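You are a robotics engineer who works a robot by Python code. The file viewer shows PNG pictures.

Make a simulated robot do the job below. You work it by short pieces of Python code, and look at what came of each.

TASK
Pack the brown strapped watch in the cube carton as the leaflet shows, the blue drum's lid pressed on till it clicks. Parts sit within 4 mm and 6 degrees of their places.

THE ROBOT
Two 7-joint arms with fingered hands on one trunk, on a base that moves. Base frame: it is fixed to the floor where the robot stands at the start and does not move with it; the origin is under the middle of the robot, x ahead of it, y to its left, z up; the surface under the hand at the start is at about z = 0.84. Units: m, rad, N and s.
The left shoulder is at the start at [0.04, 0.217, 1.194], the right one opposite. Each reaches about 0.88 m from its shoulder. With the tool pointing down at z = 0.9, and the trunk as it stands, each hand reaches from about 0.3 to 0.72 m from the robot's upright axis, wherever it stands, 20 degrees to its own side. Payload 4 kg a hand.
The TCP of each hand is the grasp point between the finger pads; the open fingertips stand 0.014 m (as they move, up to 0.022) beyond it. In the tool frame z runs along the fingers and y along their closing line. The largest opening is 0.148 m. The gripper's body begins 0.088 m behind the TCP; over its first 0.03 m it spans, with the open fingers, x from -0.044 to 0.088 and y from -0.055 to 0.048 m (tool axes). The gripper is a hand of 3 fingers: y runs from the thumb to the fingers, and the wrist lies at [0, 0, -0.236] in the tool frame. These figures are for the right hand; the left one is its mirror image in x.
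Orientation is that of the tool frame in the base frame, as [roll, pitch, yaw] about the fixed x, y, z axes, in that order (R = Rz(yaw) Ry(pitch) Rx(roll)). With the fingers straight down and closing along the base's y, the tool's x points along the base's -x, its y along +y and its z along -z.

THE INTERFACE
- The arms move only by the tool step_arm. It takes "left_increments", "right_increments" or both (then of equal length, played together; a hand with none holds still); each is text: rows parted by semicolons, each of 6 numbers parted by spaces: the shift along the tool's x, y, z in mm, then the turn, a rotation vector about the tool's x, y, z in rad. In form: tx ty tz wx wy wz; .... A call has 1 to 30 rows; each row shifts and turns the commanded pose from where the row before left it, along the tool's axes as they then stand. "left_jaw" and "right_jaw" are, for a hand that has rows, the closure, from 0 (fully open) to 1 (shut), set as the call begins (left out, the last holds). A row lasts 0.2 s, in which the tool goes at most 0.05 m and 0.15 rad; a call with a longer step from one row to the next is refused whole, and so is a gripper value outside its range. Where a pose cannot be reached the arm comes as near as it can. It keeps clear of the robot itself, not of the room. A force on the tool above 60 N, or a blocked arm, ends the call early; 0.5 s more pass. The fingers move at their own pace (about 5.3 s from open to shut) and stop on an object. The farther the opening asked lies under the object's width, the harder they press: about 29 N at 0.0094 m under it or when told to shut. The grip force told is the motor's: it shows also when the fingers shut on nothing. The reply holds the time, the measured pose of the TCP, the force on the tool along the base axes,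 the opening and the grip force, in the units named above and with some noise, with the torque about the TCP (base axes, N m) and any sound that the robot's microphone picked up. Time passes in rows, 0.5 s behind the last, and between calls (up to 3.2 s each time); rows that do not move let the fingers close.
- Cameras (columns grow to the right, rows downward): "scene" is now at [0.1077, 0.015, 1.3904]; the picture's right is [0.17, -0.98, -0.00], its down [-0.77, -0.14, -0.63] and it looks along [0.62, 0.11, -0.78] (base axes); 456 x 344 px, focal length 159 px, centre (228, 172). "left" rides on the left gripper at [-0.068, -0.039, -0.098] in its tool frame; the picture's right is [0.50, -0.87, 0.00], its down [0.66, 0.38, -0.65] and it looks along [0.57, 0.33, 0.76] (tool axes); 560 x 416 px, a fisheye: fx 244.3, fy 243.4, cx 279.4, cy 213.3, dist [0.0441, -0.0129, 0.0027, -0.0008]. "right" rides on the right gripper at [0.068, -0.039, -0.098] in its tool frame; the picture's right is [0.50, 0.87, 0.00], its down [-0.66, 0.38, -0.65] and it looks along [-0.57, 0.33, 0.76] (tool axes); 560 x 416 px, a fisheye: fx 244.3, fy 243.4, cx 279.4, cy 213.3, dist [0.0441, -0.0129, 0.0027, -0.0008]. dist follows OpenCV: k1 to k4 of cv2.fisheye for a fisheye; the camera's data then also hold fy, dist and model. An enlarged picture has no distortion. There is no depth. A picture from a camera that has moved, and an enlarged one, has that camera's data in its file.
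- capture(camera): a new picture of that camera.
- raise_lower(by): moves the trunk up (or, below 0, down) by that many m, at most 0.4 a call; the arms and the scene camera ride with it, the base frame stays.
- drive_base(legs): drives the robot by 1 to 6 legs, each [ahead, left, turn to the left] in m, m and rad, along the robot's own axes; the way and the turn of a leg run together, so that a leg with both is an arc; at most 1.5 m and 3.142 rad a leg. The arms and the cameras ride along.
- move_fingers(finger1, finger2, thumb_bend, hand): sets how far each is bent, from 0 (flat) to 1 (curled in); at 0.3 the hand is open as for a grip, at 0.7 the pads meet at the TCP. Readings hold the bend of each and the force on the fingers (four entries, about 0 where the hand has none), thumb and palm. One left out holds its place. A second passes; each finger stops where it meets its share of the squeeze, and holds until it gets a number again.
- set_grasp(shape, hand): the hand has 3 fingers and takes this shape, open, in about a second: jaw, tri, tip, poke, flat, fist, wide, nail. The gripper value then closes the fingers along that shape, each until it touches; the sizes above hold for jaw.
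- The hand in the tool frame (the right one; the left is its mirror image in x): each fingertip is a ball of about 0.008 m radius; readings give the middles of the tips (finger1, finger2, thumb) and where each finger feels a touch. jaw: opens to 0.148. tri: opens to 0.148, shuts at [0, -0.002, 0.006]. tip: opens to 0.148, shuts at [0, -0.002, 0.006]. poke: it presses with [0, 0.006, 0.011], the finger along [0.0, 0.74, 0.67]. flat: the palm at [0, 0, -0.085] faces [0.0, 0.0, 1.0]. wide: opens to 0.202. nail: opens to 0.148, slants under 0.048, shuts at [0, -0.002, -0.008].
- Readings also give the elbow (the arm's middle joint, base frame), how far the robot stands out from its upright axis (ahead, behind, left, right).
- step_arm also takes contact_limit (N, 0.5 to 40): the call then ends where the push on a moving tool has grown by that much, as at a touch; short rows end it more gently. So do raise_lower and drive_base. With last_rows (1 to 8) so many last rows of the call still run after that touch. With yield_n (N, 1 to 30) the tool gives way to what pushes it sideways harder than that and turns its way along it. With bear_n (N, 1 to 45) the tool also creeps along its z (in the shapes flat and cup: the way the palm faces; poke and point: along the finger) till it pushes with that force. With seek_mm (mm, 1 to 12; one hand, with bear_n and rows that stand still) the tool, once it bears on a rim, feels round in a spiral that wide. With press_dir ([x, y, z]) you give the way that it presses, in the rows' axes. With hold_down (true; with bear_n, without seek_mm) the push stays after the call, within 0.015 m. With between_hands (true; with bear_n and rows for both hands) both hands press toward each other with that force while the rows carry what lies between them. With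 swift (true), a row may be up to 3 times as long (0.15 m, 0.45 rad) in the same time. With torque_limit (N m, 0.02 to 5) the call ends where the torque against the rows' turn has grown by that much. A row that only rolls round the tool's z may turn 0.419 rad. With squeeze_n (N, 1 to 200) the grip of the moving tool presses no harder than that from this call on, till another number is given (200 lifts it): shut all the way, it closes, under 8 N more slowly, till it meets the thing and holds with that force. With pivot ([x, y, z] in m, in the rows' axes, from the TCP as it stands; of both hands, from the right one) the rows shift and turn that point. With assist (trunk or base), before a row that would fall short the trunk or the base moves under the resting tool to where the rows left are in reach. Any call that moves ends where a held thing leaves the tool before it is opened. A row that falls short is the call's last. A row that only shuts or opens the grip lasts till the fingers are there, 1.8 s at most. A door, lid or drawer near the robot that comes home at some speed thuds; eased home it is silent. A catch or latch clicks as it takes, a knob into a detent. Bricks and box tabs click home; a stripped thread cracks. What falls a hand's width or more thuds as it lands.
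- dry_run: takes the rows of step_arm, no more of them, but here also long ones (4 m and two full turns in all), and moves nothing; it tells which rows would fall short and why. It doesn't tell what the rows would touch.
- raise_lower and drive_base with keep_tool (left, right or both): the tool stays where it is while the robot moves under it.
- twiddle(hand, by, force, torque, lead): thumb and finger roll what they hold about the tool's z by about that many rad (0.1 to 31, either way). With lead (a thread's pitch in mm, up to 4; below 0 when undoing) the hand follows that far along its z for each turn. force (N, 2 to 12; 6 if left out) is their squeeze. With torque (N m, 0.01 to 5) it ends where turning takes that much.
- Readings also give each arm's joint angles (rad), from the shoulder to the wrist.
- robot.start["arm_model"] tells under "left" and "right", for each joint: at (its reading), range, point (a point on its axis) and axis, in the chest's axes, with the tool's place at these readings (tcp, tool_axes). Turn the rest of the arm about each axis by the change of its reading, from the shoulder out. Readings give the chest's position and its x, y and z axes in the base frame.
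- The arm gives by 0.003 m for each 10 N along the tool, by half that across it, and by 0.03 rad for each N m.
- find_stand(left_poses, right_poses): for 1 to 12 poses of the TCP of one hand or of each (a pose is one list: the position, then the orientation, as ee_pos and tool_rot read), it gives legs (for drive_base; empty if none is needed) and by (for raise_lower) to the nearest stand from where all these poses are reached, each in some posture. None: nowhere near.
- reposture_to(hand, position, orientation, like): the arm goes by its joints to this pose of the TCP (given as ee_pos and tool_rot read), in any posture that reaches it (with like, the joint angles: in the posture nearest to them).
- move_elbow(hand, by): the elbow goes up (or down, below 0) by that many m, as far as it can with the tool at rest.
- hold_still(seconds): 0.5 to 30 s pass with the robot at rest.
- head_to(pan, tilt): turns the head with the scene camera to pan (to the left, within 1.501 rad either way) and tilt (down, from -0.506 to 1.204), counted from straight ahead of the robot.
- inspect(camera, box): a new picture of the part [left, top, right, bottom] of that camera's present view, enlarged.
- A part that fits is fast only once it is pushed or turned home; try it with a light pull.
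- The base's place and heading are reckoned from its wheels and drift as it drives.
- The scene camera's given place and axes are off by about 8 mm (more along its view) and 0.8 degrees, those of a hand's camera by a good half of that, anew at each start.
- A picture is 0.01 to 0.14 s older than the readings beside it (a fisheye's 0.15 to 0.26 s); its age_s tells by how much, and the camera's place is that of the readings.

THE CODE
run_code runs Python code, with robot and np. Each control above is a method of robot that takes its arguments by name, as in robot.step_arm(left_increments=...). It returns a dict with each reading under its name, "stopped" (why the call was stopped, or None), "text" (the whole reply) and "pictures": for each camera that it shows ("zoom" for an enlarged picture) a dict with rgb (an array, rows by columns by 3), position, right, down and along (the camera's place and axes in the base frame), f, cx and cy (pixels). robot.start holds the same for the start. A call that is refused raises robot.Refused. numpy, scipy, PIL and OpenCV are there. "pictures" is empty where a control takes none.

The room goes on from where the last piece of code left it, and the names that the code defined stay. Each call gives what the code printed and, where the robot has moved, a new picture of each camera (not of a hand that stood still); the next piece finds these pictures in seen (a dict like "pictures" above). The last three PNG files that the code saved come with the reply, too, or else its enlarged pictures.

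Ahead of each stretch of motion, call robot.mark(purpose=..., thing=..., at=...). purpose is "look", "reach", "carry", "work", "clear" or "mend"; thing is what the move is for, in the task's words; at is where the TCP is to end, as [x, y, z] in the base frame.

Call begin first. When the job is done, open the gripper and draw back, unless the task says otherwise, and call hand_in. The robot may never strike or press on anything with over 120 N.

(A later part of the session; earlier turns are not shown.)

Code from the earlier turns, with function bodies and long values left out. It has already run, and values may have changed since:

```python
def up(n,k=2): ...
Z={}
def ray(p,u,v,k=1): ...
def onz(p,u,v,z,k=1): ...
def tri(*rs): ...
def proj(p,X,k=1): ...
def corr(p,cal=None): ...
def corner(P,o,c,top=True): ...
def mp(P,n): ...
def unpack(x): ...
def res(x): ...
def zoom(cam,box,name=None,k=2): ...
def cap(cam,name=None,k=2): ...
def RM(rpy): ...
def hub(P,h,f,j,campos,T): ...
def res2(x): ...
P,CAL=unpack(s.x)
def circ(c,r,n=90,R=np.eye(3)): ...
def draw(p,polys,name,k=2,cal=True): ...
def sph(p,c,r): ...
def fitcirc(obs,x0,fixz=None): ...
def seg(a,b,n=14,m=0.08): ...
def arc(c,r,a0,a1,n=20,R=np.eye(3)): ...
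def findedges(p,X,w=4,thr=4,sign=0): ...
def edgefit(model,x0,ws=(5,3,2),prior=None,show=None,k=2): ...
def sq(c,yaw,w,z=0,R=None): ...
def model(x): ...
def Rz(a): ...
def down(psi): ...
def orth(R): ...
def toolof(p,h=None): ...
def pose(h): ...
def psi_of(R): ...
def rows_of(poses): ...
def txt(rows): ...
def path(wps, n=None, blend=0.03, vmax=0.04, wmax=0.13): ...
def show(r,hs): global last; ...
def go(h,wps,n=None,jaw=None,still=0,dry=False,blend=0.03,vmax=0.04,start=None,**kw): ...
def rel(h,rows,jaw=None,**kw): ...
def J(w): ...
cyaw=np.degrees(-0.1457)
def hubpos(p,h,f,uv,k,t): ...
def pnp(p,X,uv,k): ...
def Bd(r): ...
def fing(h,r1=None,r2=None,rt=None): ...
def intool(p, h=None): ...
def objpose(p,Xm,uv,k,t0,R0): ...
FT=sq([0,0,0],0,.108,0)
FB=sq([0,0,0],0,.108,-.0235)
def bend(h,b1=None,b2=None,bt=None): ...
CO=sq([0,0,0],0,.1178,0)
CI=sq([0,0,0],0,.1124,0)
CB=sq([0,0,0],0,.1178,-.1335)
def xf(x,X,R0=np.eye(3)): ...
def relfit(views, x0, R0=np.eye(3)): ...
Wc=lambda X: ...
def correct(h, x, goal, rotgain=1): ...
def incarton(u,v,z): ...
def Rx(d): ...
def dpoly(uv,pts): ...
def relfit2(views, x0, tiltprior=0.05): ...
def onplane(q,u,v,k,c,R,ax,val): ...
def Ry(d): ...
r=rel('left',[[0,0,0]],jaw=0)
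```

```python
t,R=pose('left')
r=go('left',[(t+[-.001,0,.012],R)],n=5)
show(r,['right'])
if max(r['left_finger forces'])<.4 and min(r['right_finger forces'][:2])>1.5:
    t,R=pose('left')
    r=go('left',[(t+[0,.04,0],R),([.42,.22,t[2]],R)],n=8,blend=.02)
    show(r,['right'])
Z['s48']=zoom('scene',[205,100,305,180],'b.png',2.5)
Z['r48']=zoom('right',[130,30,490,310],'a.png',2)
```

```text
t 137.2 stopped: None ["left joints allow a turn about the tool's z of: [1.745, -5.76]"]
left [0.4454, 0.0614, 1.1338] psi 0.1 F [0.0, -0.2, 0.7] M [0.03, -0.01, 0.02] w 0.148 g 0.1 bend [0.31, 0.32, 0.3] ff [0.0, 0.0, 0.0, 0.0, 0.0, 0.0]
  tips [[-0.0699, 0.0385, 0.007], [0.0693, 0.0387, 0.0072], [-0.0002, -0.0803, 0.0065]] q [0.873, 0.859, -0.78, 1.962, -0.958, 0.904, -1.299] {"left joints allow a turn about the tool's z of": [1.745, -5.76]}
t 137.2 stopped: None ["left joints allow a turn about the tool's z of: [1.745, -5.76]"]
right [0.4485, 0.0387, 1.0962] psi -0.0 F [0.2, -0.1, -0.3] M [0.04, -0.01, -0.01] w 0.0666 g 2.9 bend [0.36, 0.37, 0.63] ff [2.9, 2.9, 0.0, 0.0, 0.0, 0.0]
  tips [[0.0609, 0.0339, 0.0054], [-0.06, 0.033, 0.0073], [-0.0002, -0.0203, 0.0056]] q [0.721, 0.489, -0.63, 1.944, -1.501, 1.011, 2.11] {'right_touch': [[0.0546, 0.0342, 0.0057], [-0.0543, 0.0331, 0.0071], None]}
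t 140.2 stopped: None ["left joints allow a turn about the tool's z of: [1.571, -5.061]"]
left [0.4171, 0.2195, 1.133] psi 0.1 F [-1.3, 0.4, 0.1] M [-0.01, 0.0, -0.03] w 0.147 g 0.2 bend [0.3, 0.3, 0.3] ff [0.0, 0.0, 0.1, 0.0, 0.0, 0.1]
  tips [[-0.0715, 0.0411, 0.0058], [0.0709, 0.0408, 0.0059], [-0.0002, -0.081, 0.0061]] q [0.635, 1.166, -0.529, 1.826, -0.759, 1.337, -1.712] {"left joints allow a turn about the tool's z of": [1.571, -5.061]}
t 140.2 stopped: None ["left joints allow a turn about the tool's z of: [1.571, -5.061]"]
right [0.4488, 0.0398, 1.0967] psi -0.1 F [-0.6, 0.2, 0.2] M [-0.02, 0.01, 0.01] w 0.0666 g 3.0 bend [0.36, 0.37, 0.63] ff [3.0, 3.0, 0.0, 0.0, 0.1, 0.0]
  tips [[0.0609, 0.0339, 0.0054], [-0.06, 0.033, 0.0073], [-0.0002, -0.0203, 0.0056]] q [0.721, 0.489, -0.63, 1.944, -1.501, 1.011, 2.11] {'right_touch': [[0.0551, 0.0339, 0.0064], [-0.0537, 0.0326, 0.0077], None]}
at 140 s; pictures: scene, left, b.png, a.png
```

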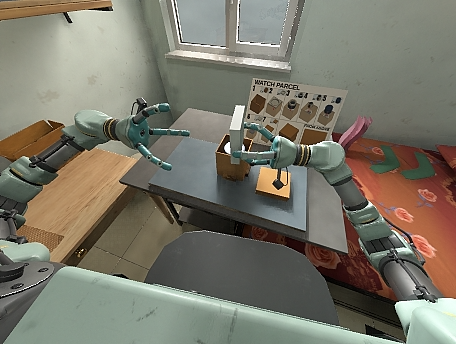

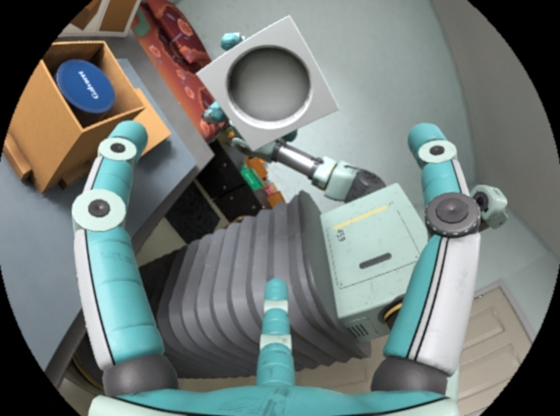

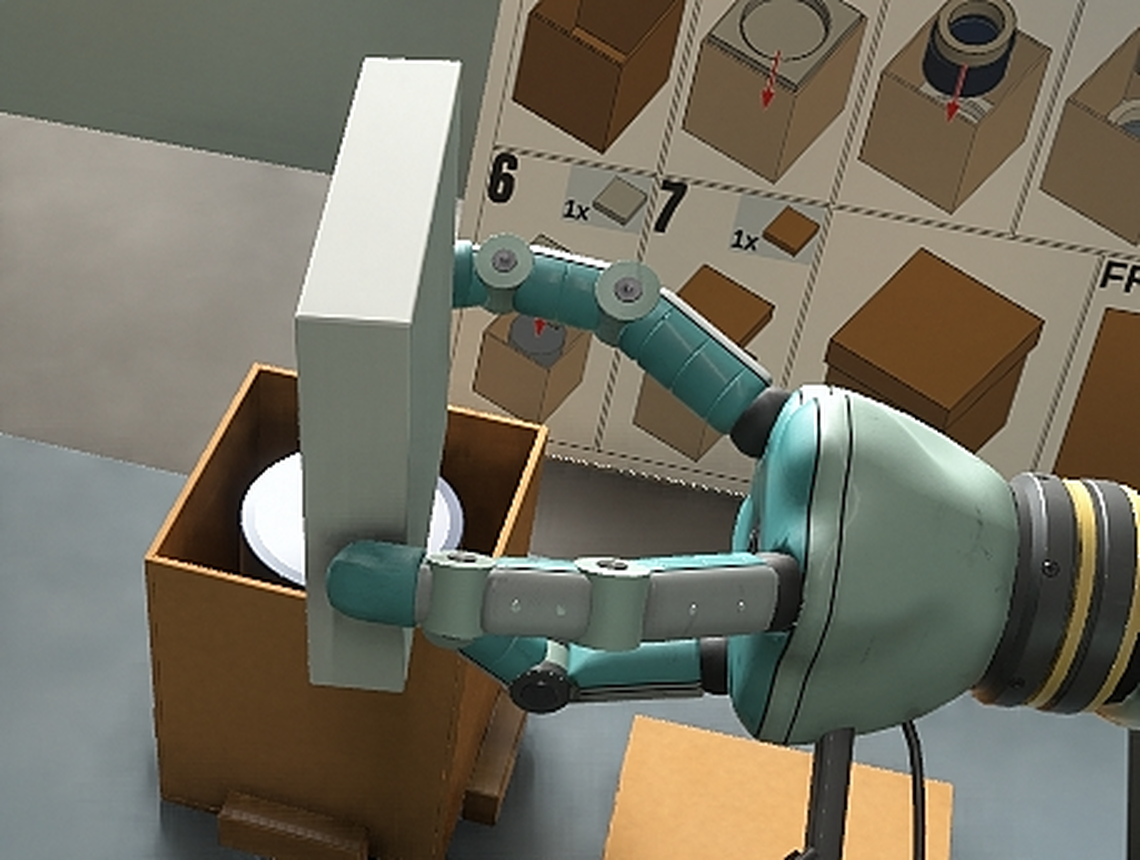

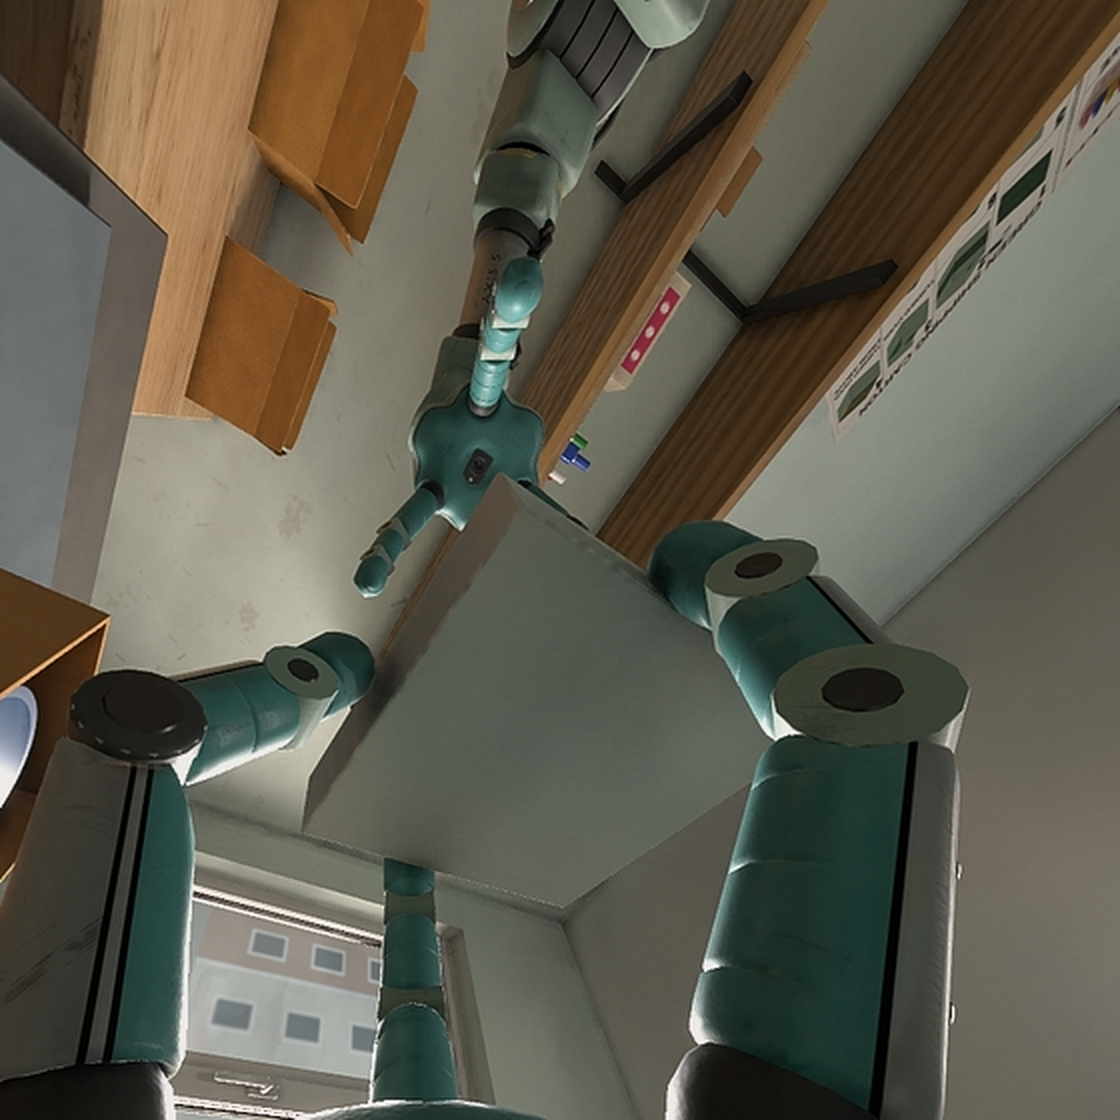

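```python
oF,RoF=objpose(Z['r48'],[*FT[:3],FB[2],FB[1]],[(563,908),(302,832),(521,506),(501,473),(308,778)],2,[0,.045,.0],down(0).T)
R2=Rz(np.radians(cyaw))@RoF.T;tg=Wc([-.001,.001,.036])-R2@oF
t,R=pose('right')
wp=[(tg+[-.01,0,.05],R2),(tg,R2)]
go('right',wp,n=22,dry=True)
for a,b in path([(t,R)]+wp,22):
    X=np.vstack([FT,FB])@(b@RoF).T+a+b@oF;print(X[:,2].min().round(3),X[:,1].max().round(3),end=' | ')
robot.mark(purpose='carry',thing='top foam insert',at=list(tg-[0,0,.021]))
r=go('right',wp,n=22)
Z['r49']=zoom('right',[130,30,490,310],'a.png',2)
Z['s49']=zoom('scene',[205,112,265,168],'b.png',2.5)
Z['l49']=zoom('left',[10,0,170,150],'c.png',2)
```

```text
in tool [ 0.0001  0.045  -0.0017] psi rel 0.17 up [-0.0043  0.045  -0.999 ] res [-0.1  0.4 -1.1  0.5  1.5  0.2 -2.  -0.1  1.7 -1.1]
22 every row is in reach
right fingertips at the last pose, as now bent (base frame): [[0.517, 0.068, 1.017], [0.636, 0.05, 1.017], [0.569, 0.006, 1.015]]
1.087 0.065 | 1.087 0.066 | 1.086 0.069 | 1.084 0.073 | 1.081 0.08 | 1.077 0.088 | 1.074 0.096 | 1.071 0.103 | 1.069 0.11 | 1.066 0.116 | 1.064 0.121 | 1.062 0.126 | 1.06 0.13 | 1.058 0.132 | 1.057 0.134 | 1.056 0.135 | 1.055 0.135 | 1.055 0.135 | 1.048 0.133 | 1.033 0.133 | 1.017 0.133 | 1.008 0.133 | 1.004 0.133 | t 145.1 stopped: None ["right joints allow a turn about the tool's z of: [0.873, -5.061]"]
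right [0.5721, 0.0259, 1.023] psi -8.4 F [-0.6, -0.2, 0.3] M [0.02, 0.02, 0.0] w 0.0666 g 3.5 bend [0.36, 0.37, 0.63] ff [2.9, 2.9, 0.0, 0.1, 0.0, 0.0]
  tips [[0.0609, 0.0339, 0.0054], [-0.06, 0.033, 0.0073], [-0.0002, -0.0203, 0.0056]] q [1.714, 0.077, -1.609, 1.141, -2.03, 1.892, 2.176] {'right_touch': [[0.055, 0.034, 0.0064], [-0.0541, 0.0329, 0.0065], None], "right joints allow a turn about the tool's z of": [0.873, -5.061]}
at 145 s; pictures: scene, right, a.png, b.png, c.png
```

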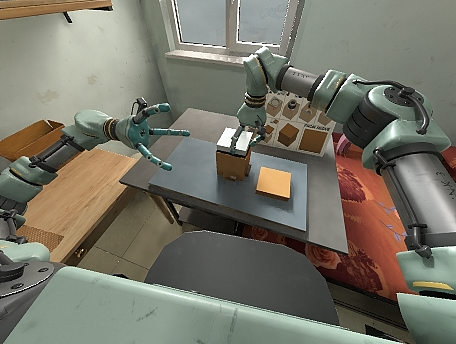

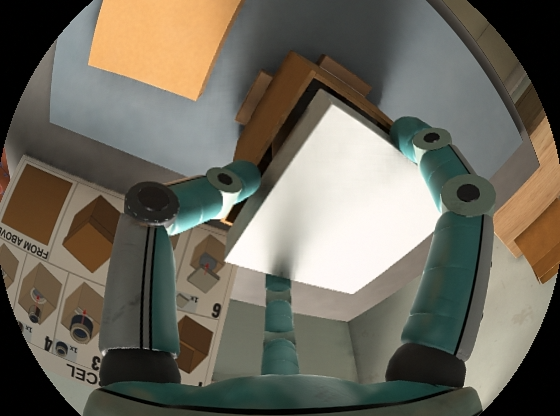

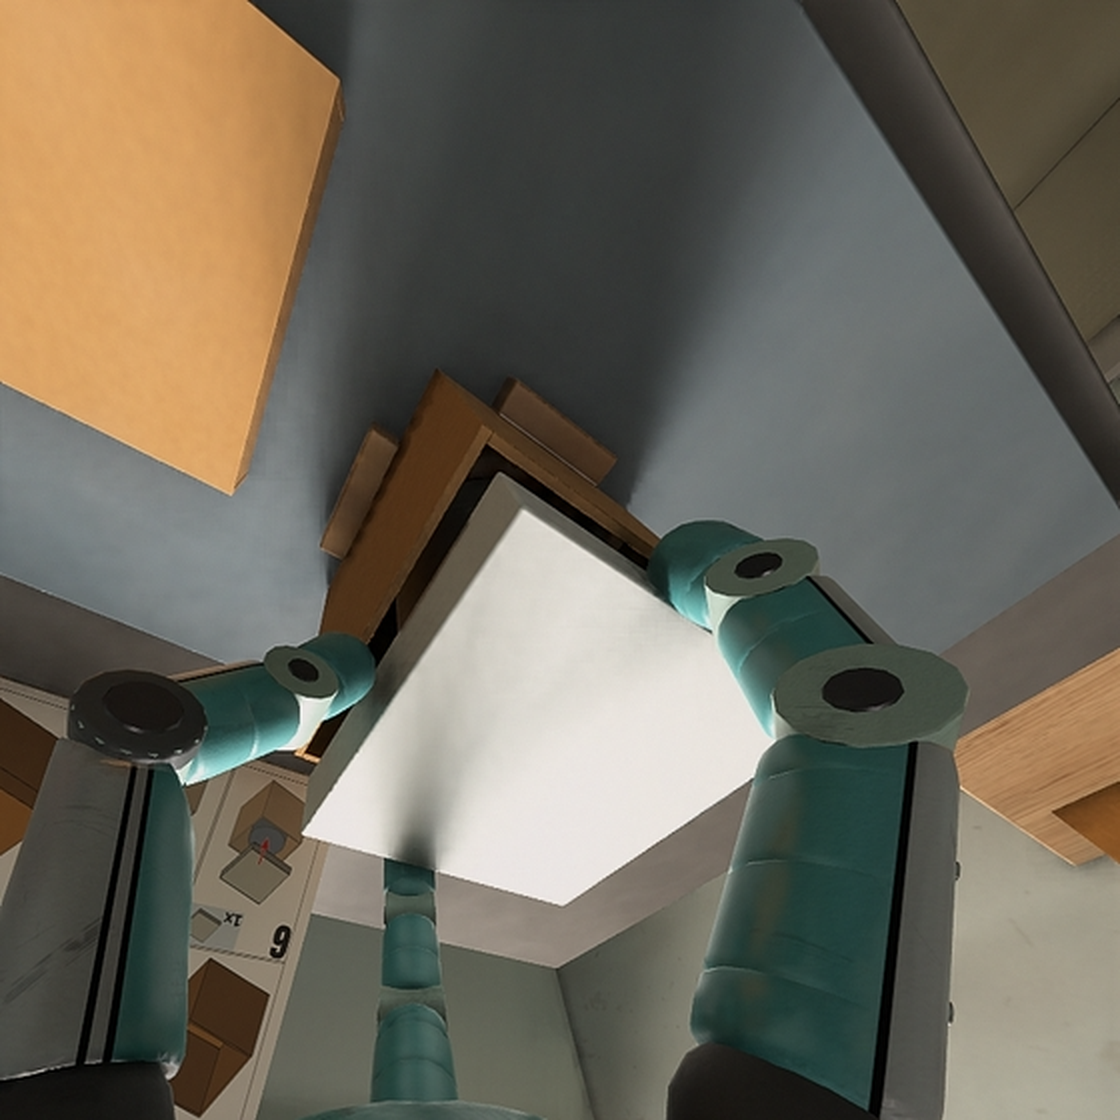

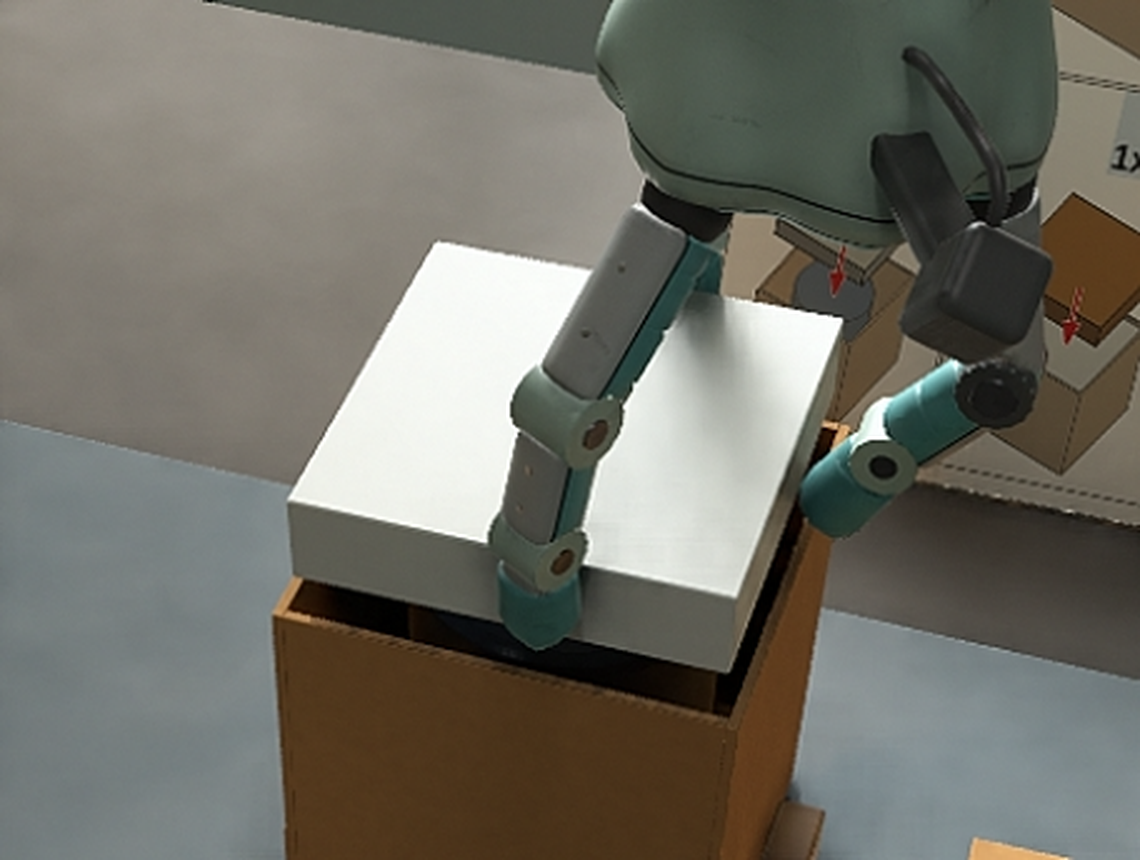

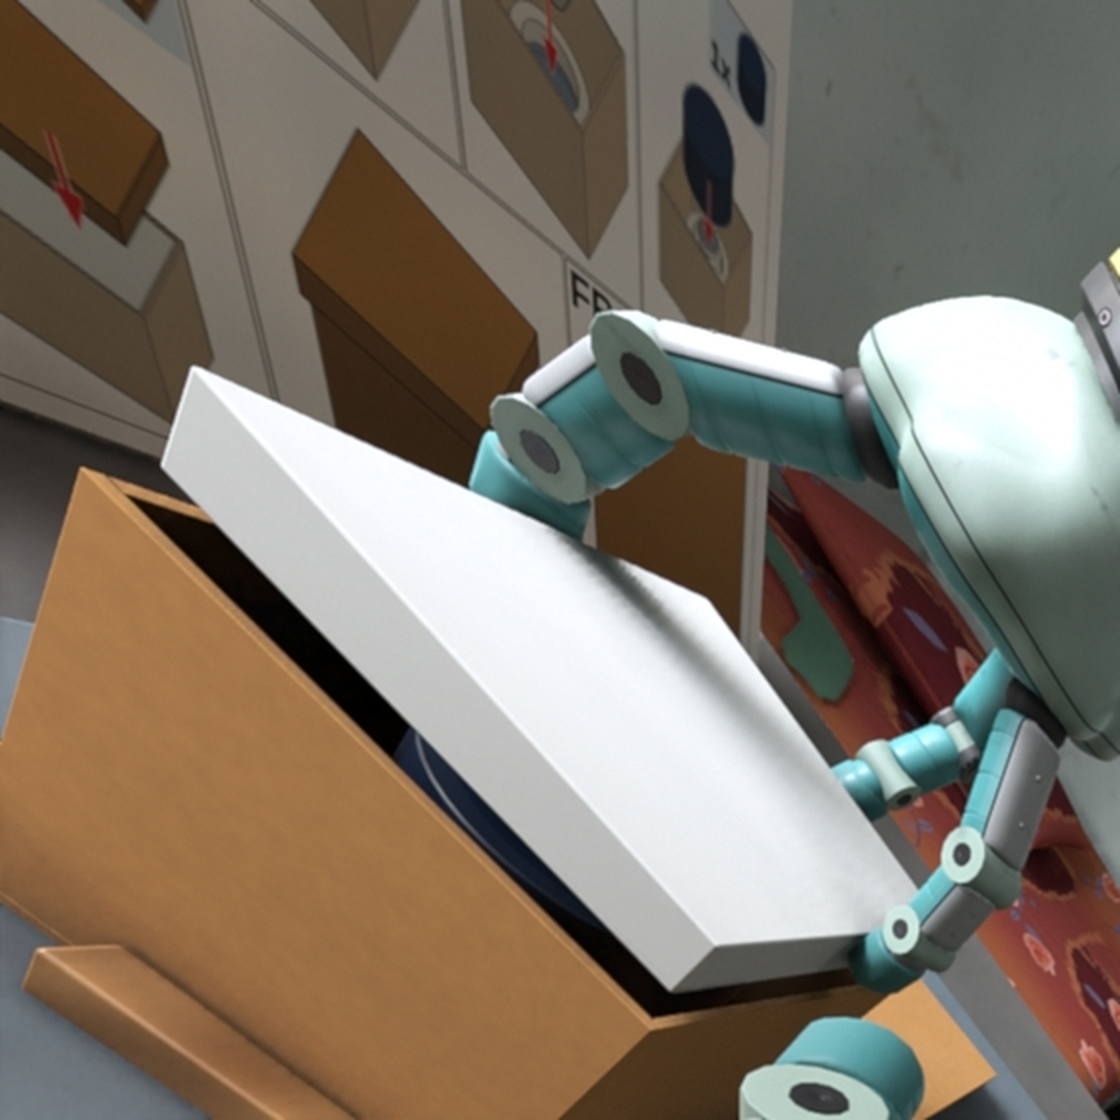

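```python
x=relfit([(Z['r49'],2,[CO[2],CI[2],CB[2],CO[1]],[(482,424),(486,444),(437,368),(296,755)],[FT[0],FT[1],FT[2],FB[2]],[(563,906),(302,833),(522,506),(500,473)]),
(Z['s49'],2.5,[CO[3],CO[2],CO[1]],[(273,616),(737,726),(849,426)],[*FT[:4],FB[2],FB[3]],[(436,240),(843,318),(737,598),(287,499),(728,674),(294,576)]),
(Z['l49'],2,[CO[0],CO[3]],[(81,467),(650,1030)],[FT[0],FT[1],FT[3],FB[0],FB[3]],[(193,365),(707,596),(717,946),(161,466),(672,993)])],[0,0,.035])
```

```text
obj in carton [-0.0002  0.0009  0.0351 -0.011  -0.0079  0.0035] sd [0.0002 0.0002 0.0003 0.0035 0.0034 0.0023]
 cams [[-0.0005  0.0009 -0.0019  0.0022 -0.     -0.0021]
 [-0.      0.0004 -0.0006 -0.      0.0017 -0.0022]
 [ 0.0012 -0.0002 -0.0009 -0.0125 -0.0024  0.0012]]
 res [ 1.   0.3  0.1 -0.4 -0.   0.  -0.8 -0.1  0.5 -0.1  0.3 -0.   0.2  0.2 -1.4 -0.  -0.1  0.2 -0.5  0.3 -0.  -0.3 -0.8 -0.3  1.8  1.6  0.8 -0.4 -0.3 -0.3 -1.1
  0.2 -0.7  0.1  0.7  0.6 -0.2 -0.9 -0.1 -0.9 -0.   0.4 -0.6 -0.   0.4 -0.5 -1.1 -0.1  1.2 -0.   0.2 -0.2 -0.   0.7  0.   0.1  0.7  0.4 -0.9 -0.7  0.3 -0.
 -0.2 -1.6 -0.3  0.2]
at 145 s; pictures: none, as the robot has not moved
```

```python
a,Ra=correct('right',x,[0,.0003,.027],.7)
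r=go('right',[(a,Ra),(a-[0,0,.0098],Ra)],n=6,blend=.003,contact_limit=2)
Z['s50']=zoom('scene',[205,112,265,168],'b.png',2.5)
Z['l50']=zoom('left',[10,0,170,150],'c.png',2)
```

```text
t 147.2 stopped: None ["right joints allow a turn about the tool's z of: [0.873, -5.236]"]
right [0.5718, 0.0259, 1.0045] psi -8.3 F [-0.4, 0.2, 0.0] M [0.03, 0.03, -0.02] w 0.0666 g 3.3 bend [0.36, 0.37, 0.63] ff [3.0, 2.9, 0.1, 0.1, 0.0, 0.0]
  tips [[0.0609, 0.0339, 0.0054], [-0.06, 0.033, 0.0073], [-0.0002, -0.0203, 0.0056]] q [1.679, 0.087, -1.609, 1.159, -2.04, 1.861, 2.197] {'right_touch': [[0.0547, 0.0339, 0.0055], [-0.0537, 0.0328, 0.0066], None], "right joints allow a turn about the tool's z of": [0.873, -5.236]}
at 147 s; pictures: scene, right, b.png, c.png
```

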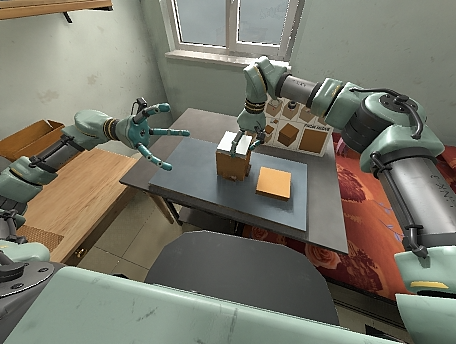

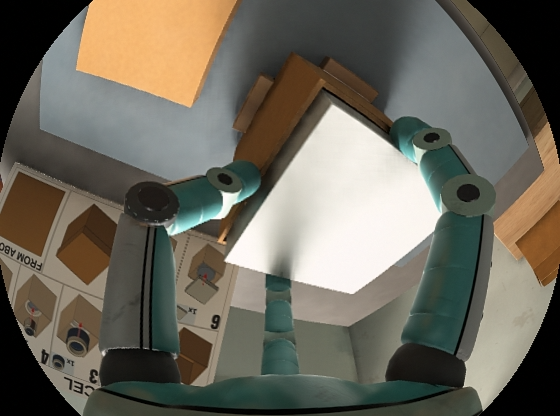

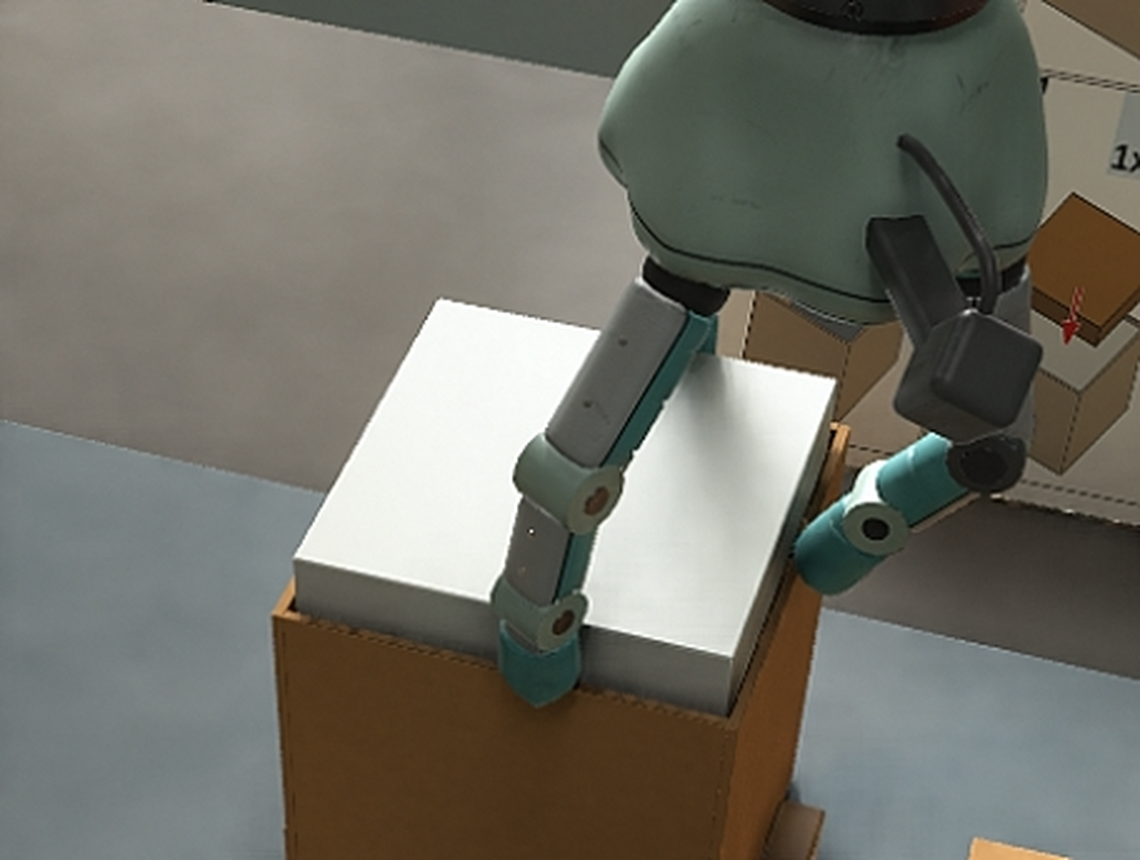

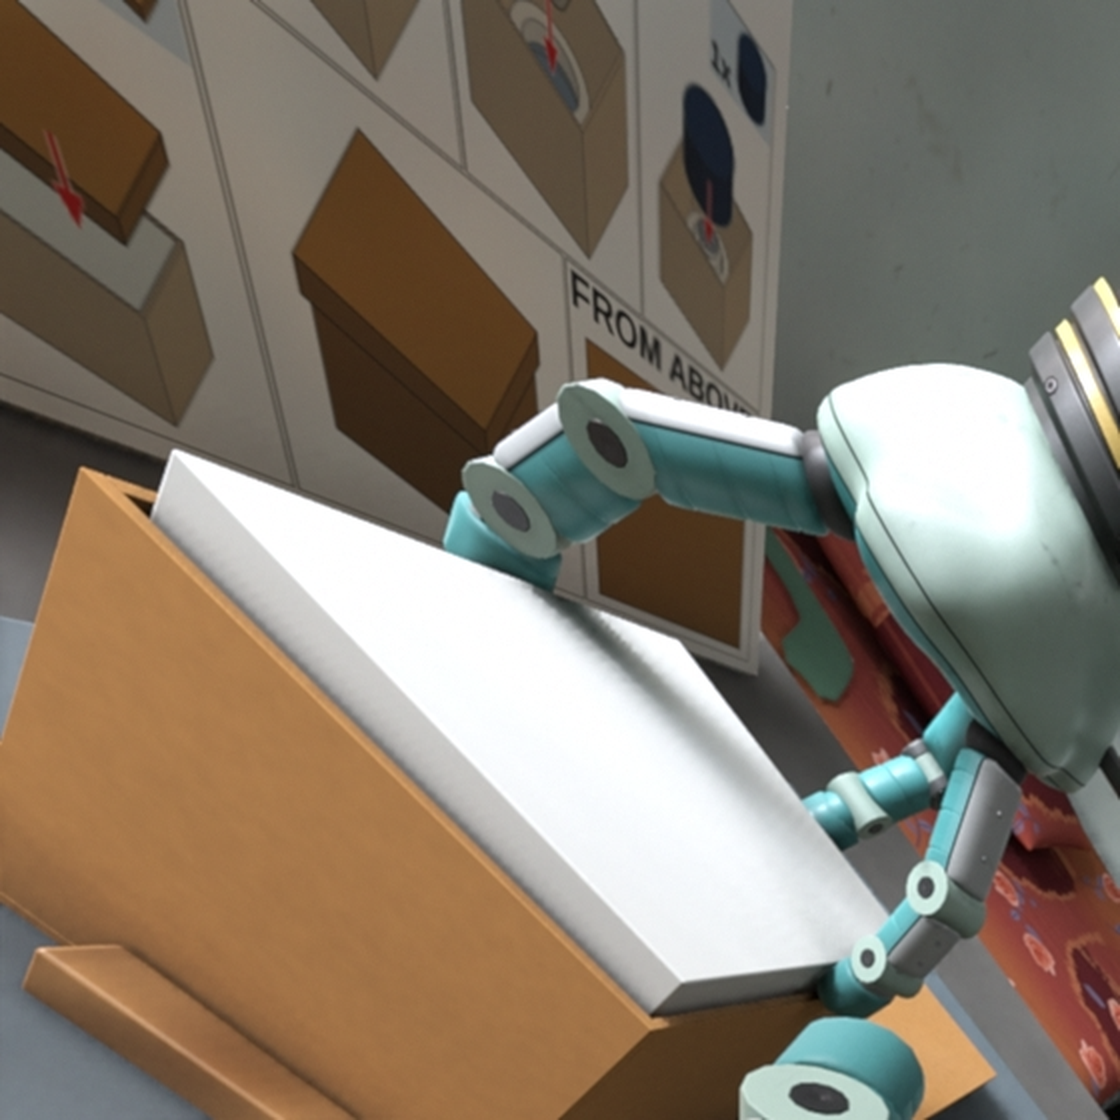

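```python
t,R=pose('right')
robot.mark(purpose='clear',thing='top foam insert',at=list(t))
r=fing('right',.082,.082,.03)
Z['s51']=zoom('scene',[205,112,265,168],'b.png',2.5)
Z['l51']=zoom('left',[10,0,170,150],'c.png',2)
Z['r51']=zoom('right',[130,30,490,310],'a.png',2)
```

```text
t 148.1 stopped: None []
right [0.5715, 0.0257, 1.0049] psi -8.4 F [0.3, 0.9, 2.1] M [0.04, -0.02, 0.01] w 0.0733 g 3.3 bend [0.36, 0.37, 0.58] ff [2.8, 3.0, 0.1, 0.0, 0.0, 0.0]
  tips [[0.0617, 0.0327, 0.0072], [-0.0596, 0.0334, 0.0091], [-0.0008, -0.0297, 0.0058]] q [1.679, 0.089, -1.607, 1.161, -2.04, 1.859, 2.197] {'right_mean force': [-0.14, -0.01, 0.56], 'right_touch': [[0.0565, 0.0336, 0.0079], [-0.0551, 0.0329, 0.0095], None]}
  radii [0.0698 0.0683 0.0297]
at 148 s; pictures: scene, right, b.png, c.png, a.png
```

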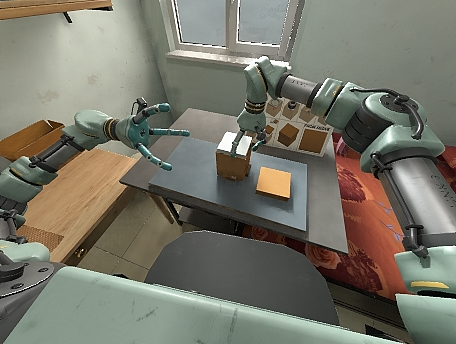

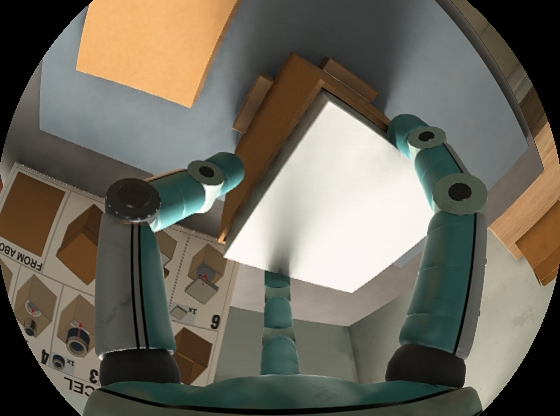

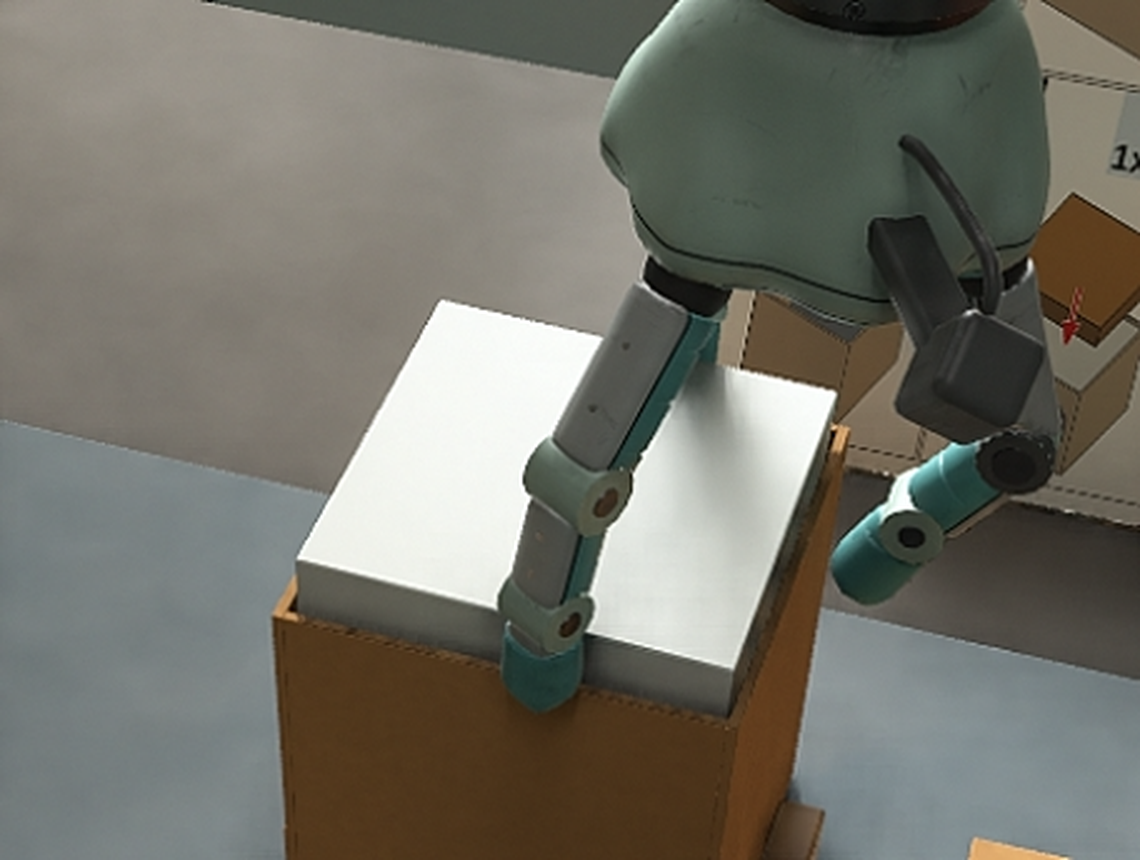

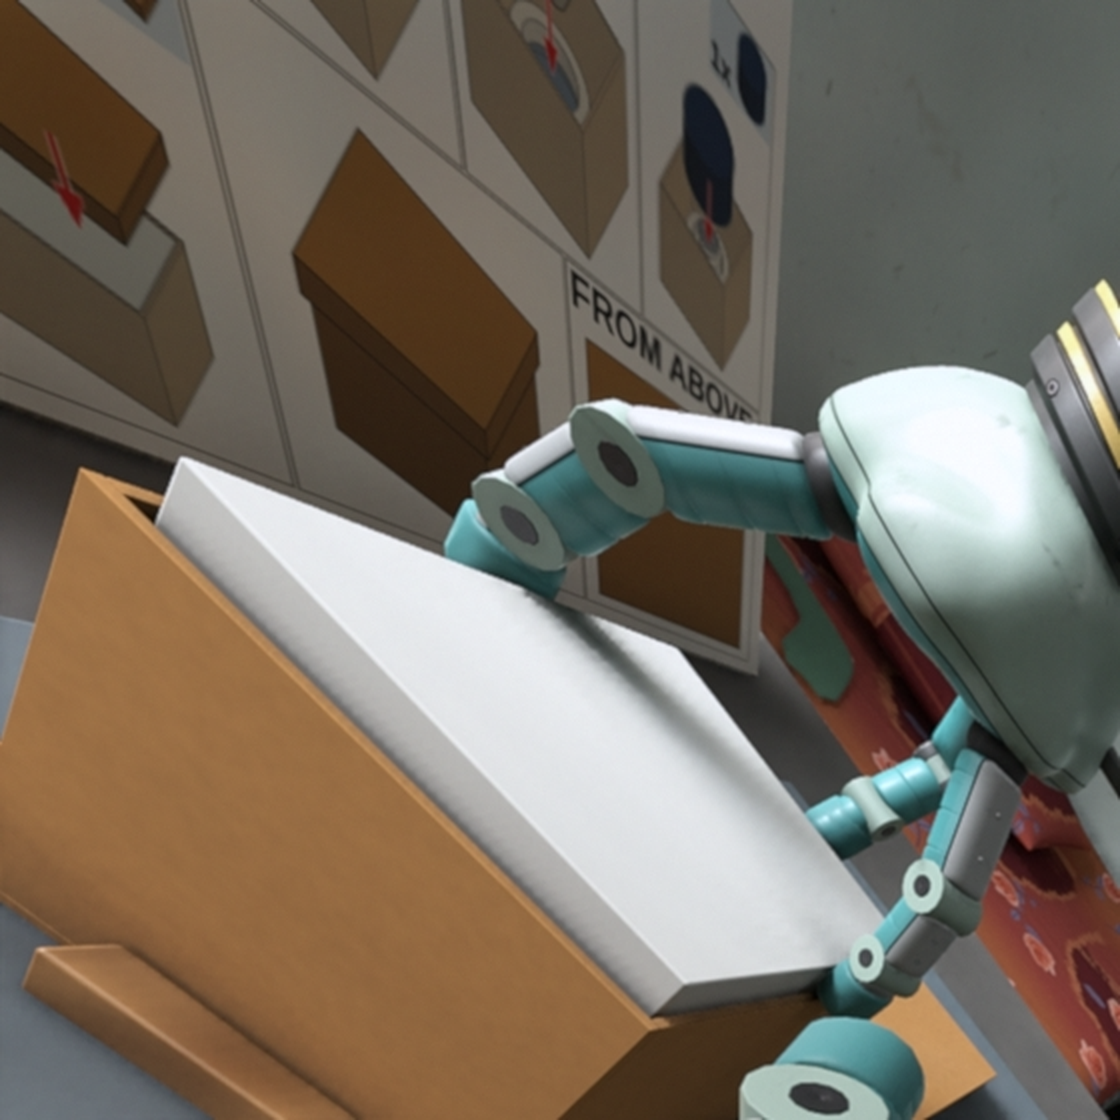

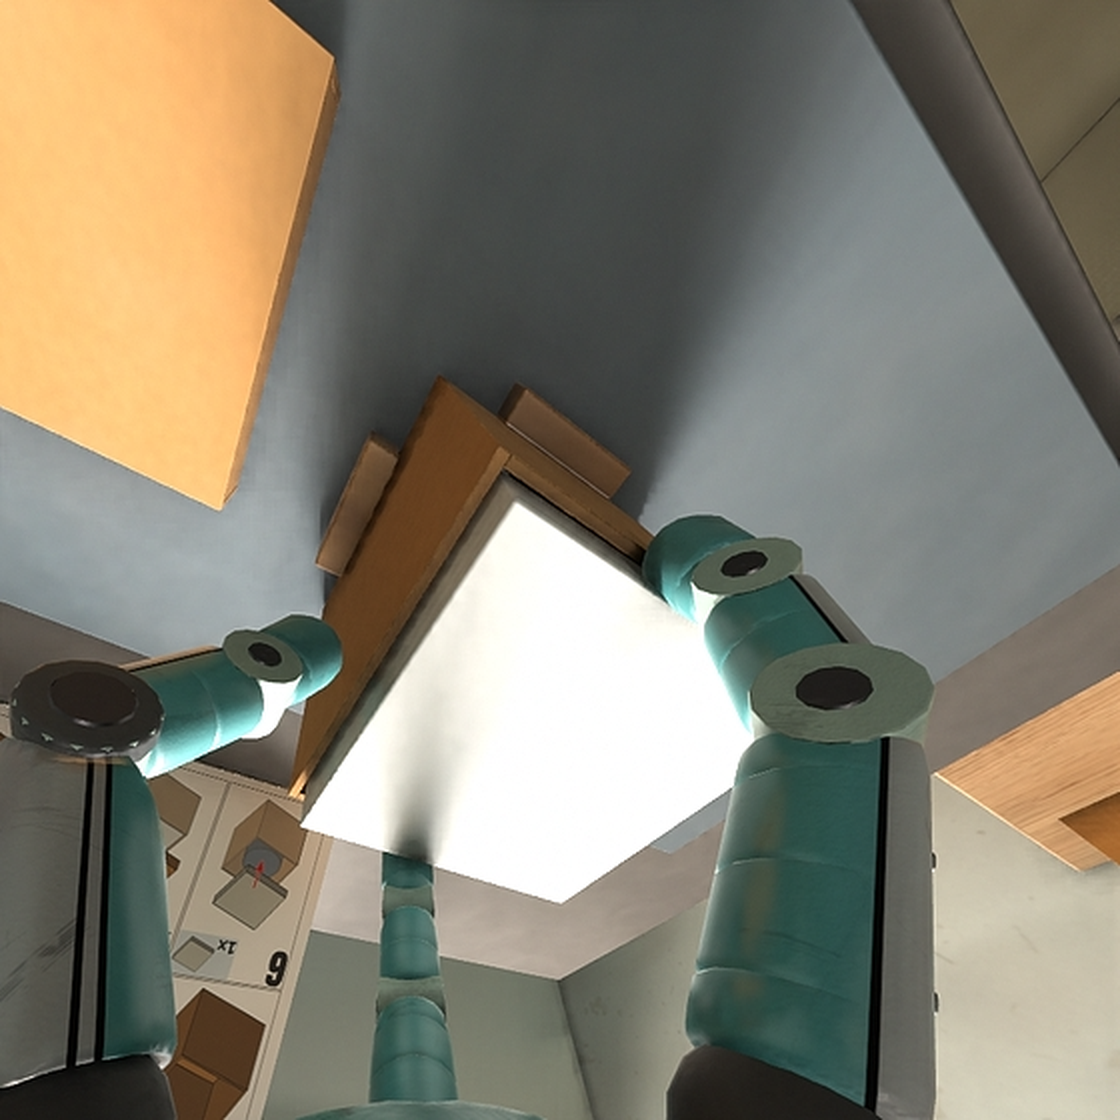

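```python
import inspect as _i
print(pose('right'))
print(P)
zoom('scene',[205,112,265,168],'a.png',2.5)
zoom('right',[130,30,490,310],'b.png',2)
zoom('left',[10,0,170,150],'c.png',2)
```

```text
(array([0.5706, 0.0273, 1.0046]), array([[-0.9894,  0.1444,  0.0125],
       [ 0.1449,  0.9881,  0.0519],
       [-0.0049,  0.0532, -0.9986]]))
{'z0': np.float64(0.8582885607085401), 'cx': np.float64(0.5784984697571811), 'cy': np.float64(0.0698915059828642), 'cyaw': np.float64(-0.14518363632965953), 'cw': np.float64(0.11644904579927091), 'cl': np.float64(0.1169531567710755), 'ch': np.float64(0.13392370484998128), 'Ax': np.float64(0.48940219586929506), 'Ay': np.float64(0.3110113150335622), 'Ayaw': np.float64(-0.04855720325239828), 'Aw': np.float64(0.10786640260552037), 'Ah': np.float64(0.023212552699018344), 'Bx': np.float64(0.6327157310231353), 'By': np.float64(0.2728901562317966), 'Byaw': np.float64(0.5537271781837434), 'Bw': np.float64(0.10788478878519225), 'Bh': np.float64(0.02345980706425586), 'Lx': np.float64(0.5147153271712681), 'Ly': np.float64(-0.10366192851944775), 'Lyaw': np.float64(-0.11370705121303035), 'Lw': np.float64(0.12538844194169763), 'Lh': np.float64(0.028400258856709448), 'Wx': np.float64(0.4137340028837363), 'Wy': np.float64(0.005888457867871586), 'Wh': np.float64(0.0481744847135732), 'Mx': np.float64(0.756161095120448), 'My': np.float64(0.36485101005885223), 'Nx': np.float64(0.4330901768672808), 'Ny': np.float64(0.41198068751535816), 'rD': np.float64(0.07828428009024782), 'zD': np.float64(-0.01578529560426692), 'tD': np.float64(0.008313126123180303), 'rM': np.float64(0.0663175868679936), 'zM': np.float64(-0.04744849631909651), 'tM': np.float64(0.008862124223744956), 'tM2': np.float64(0.009593247509773872)}
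at 148 s; pictures: a.png, b.png, c.png
```

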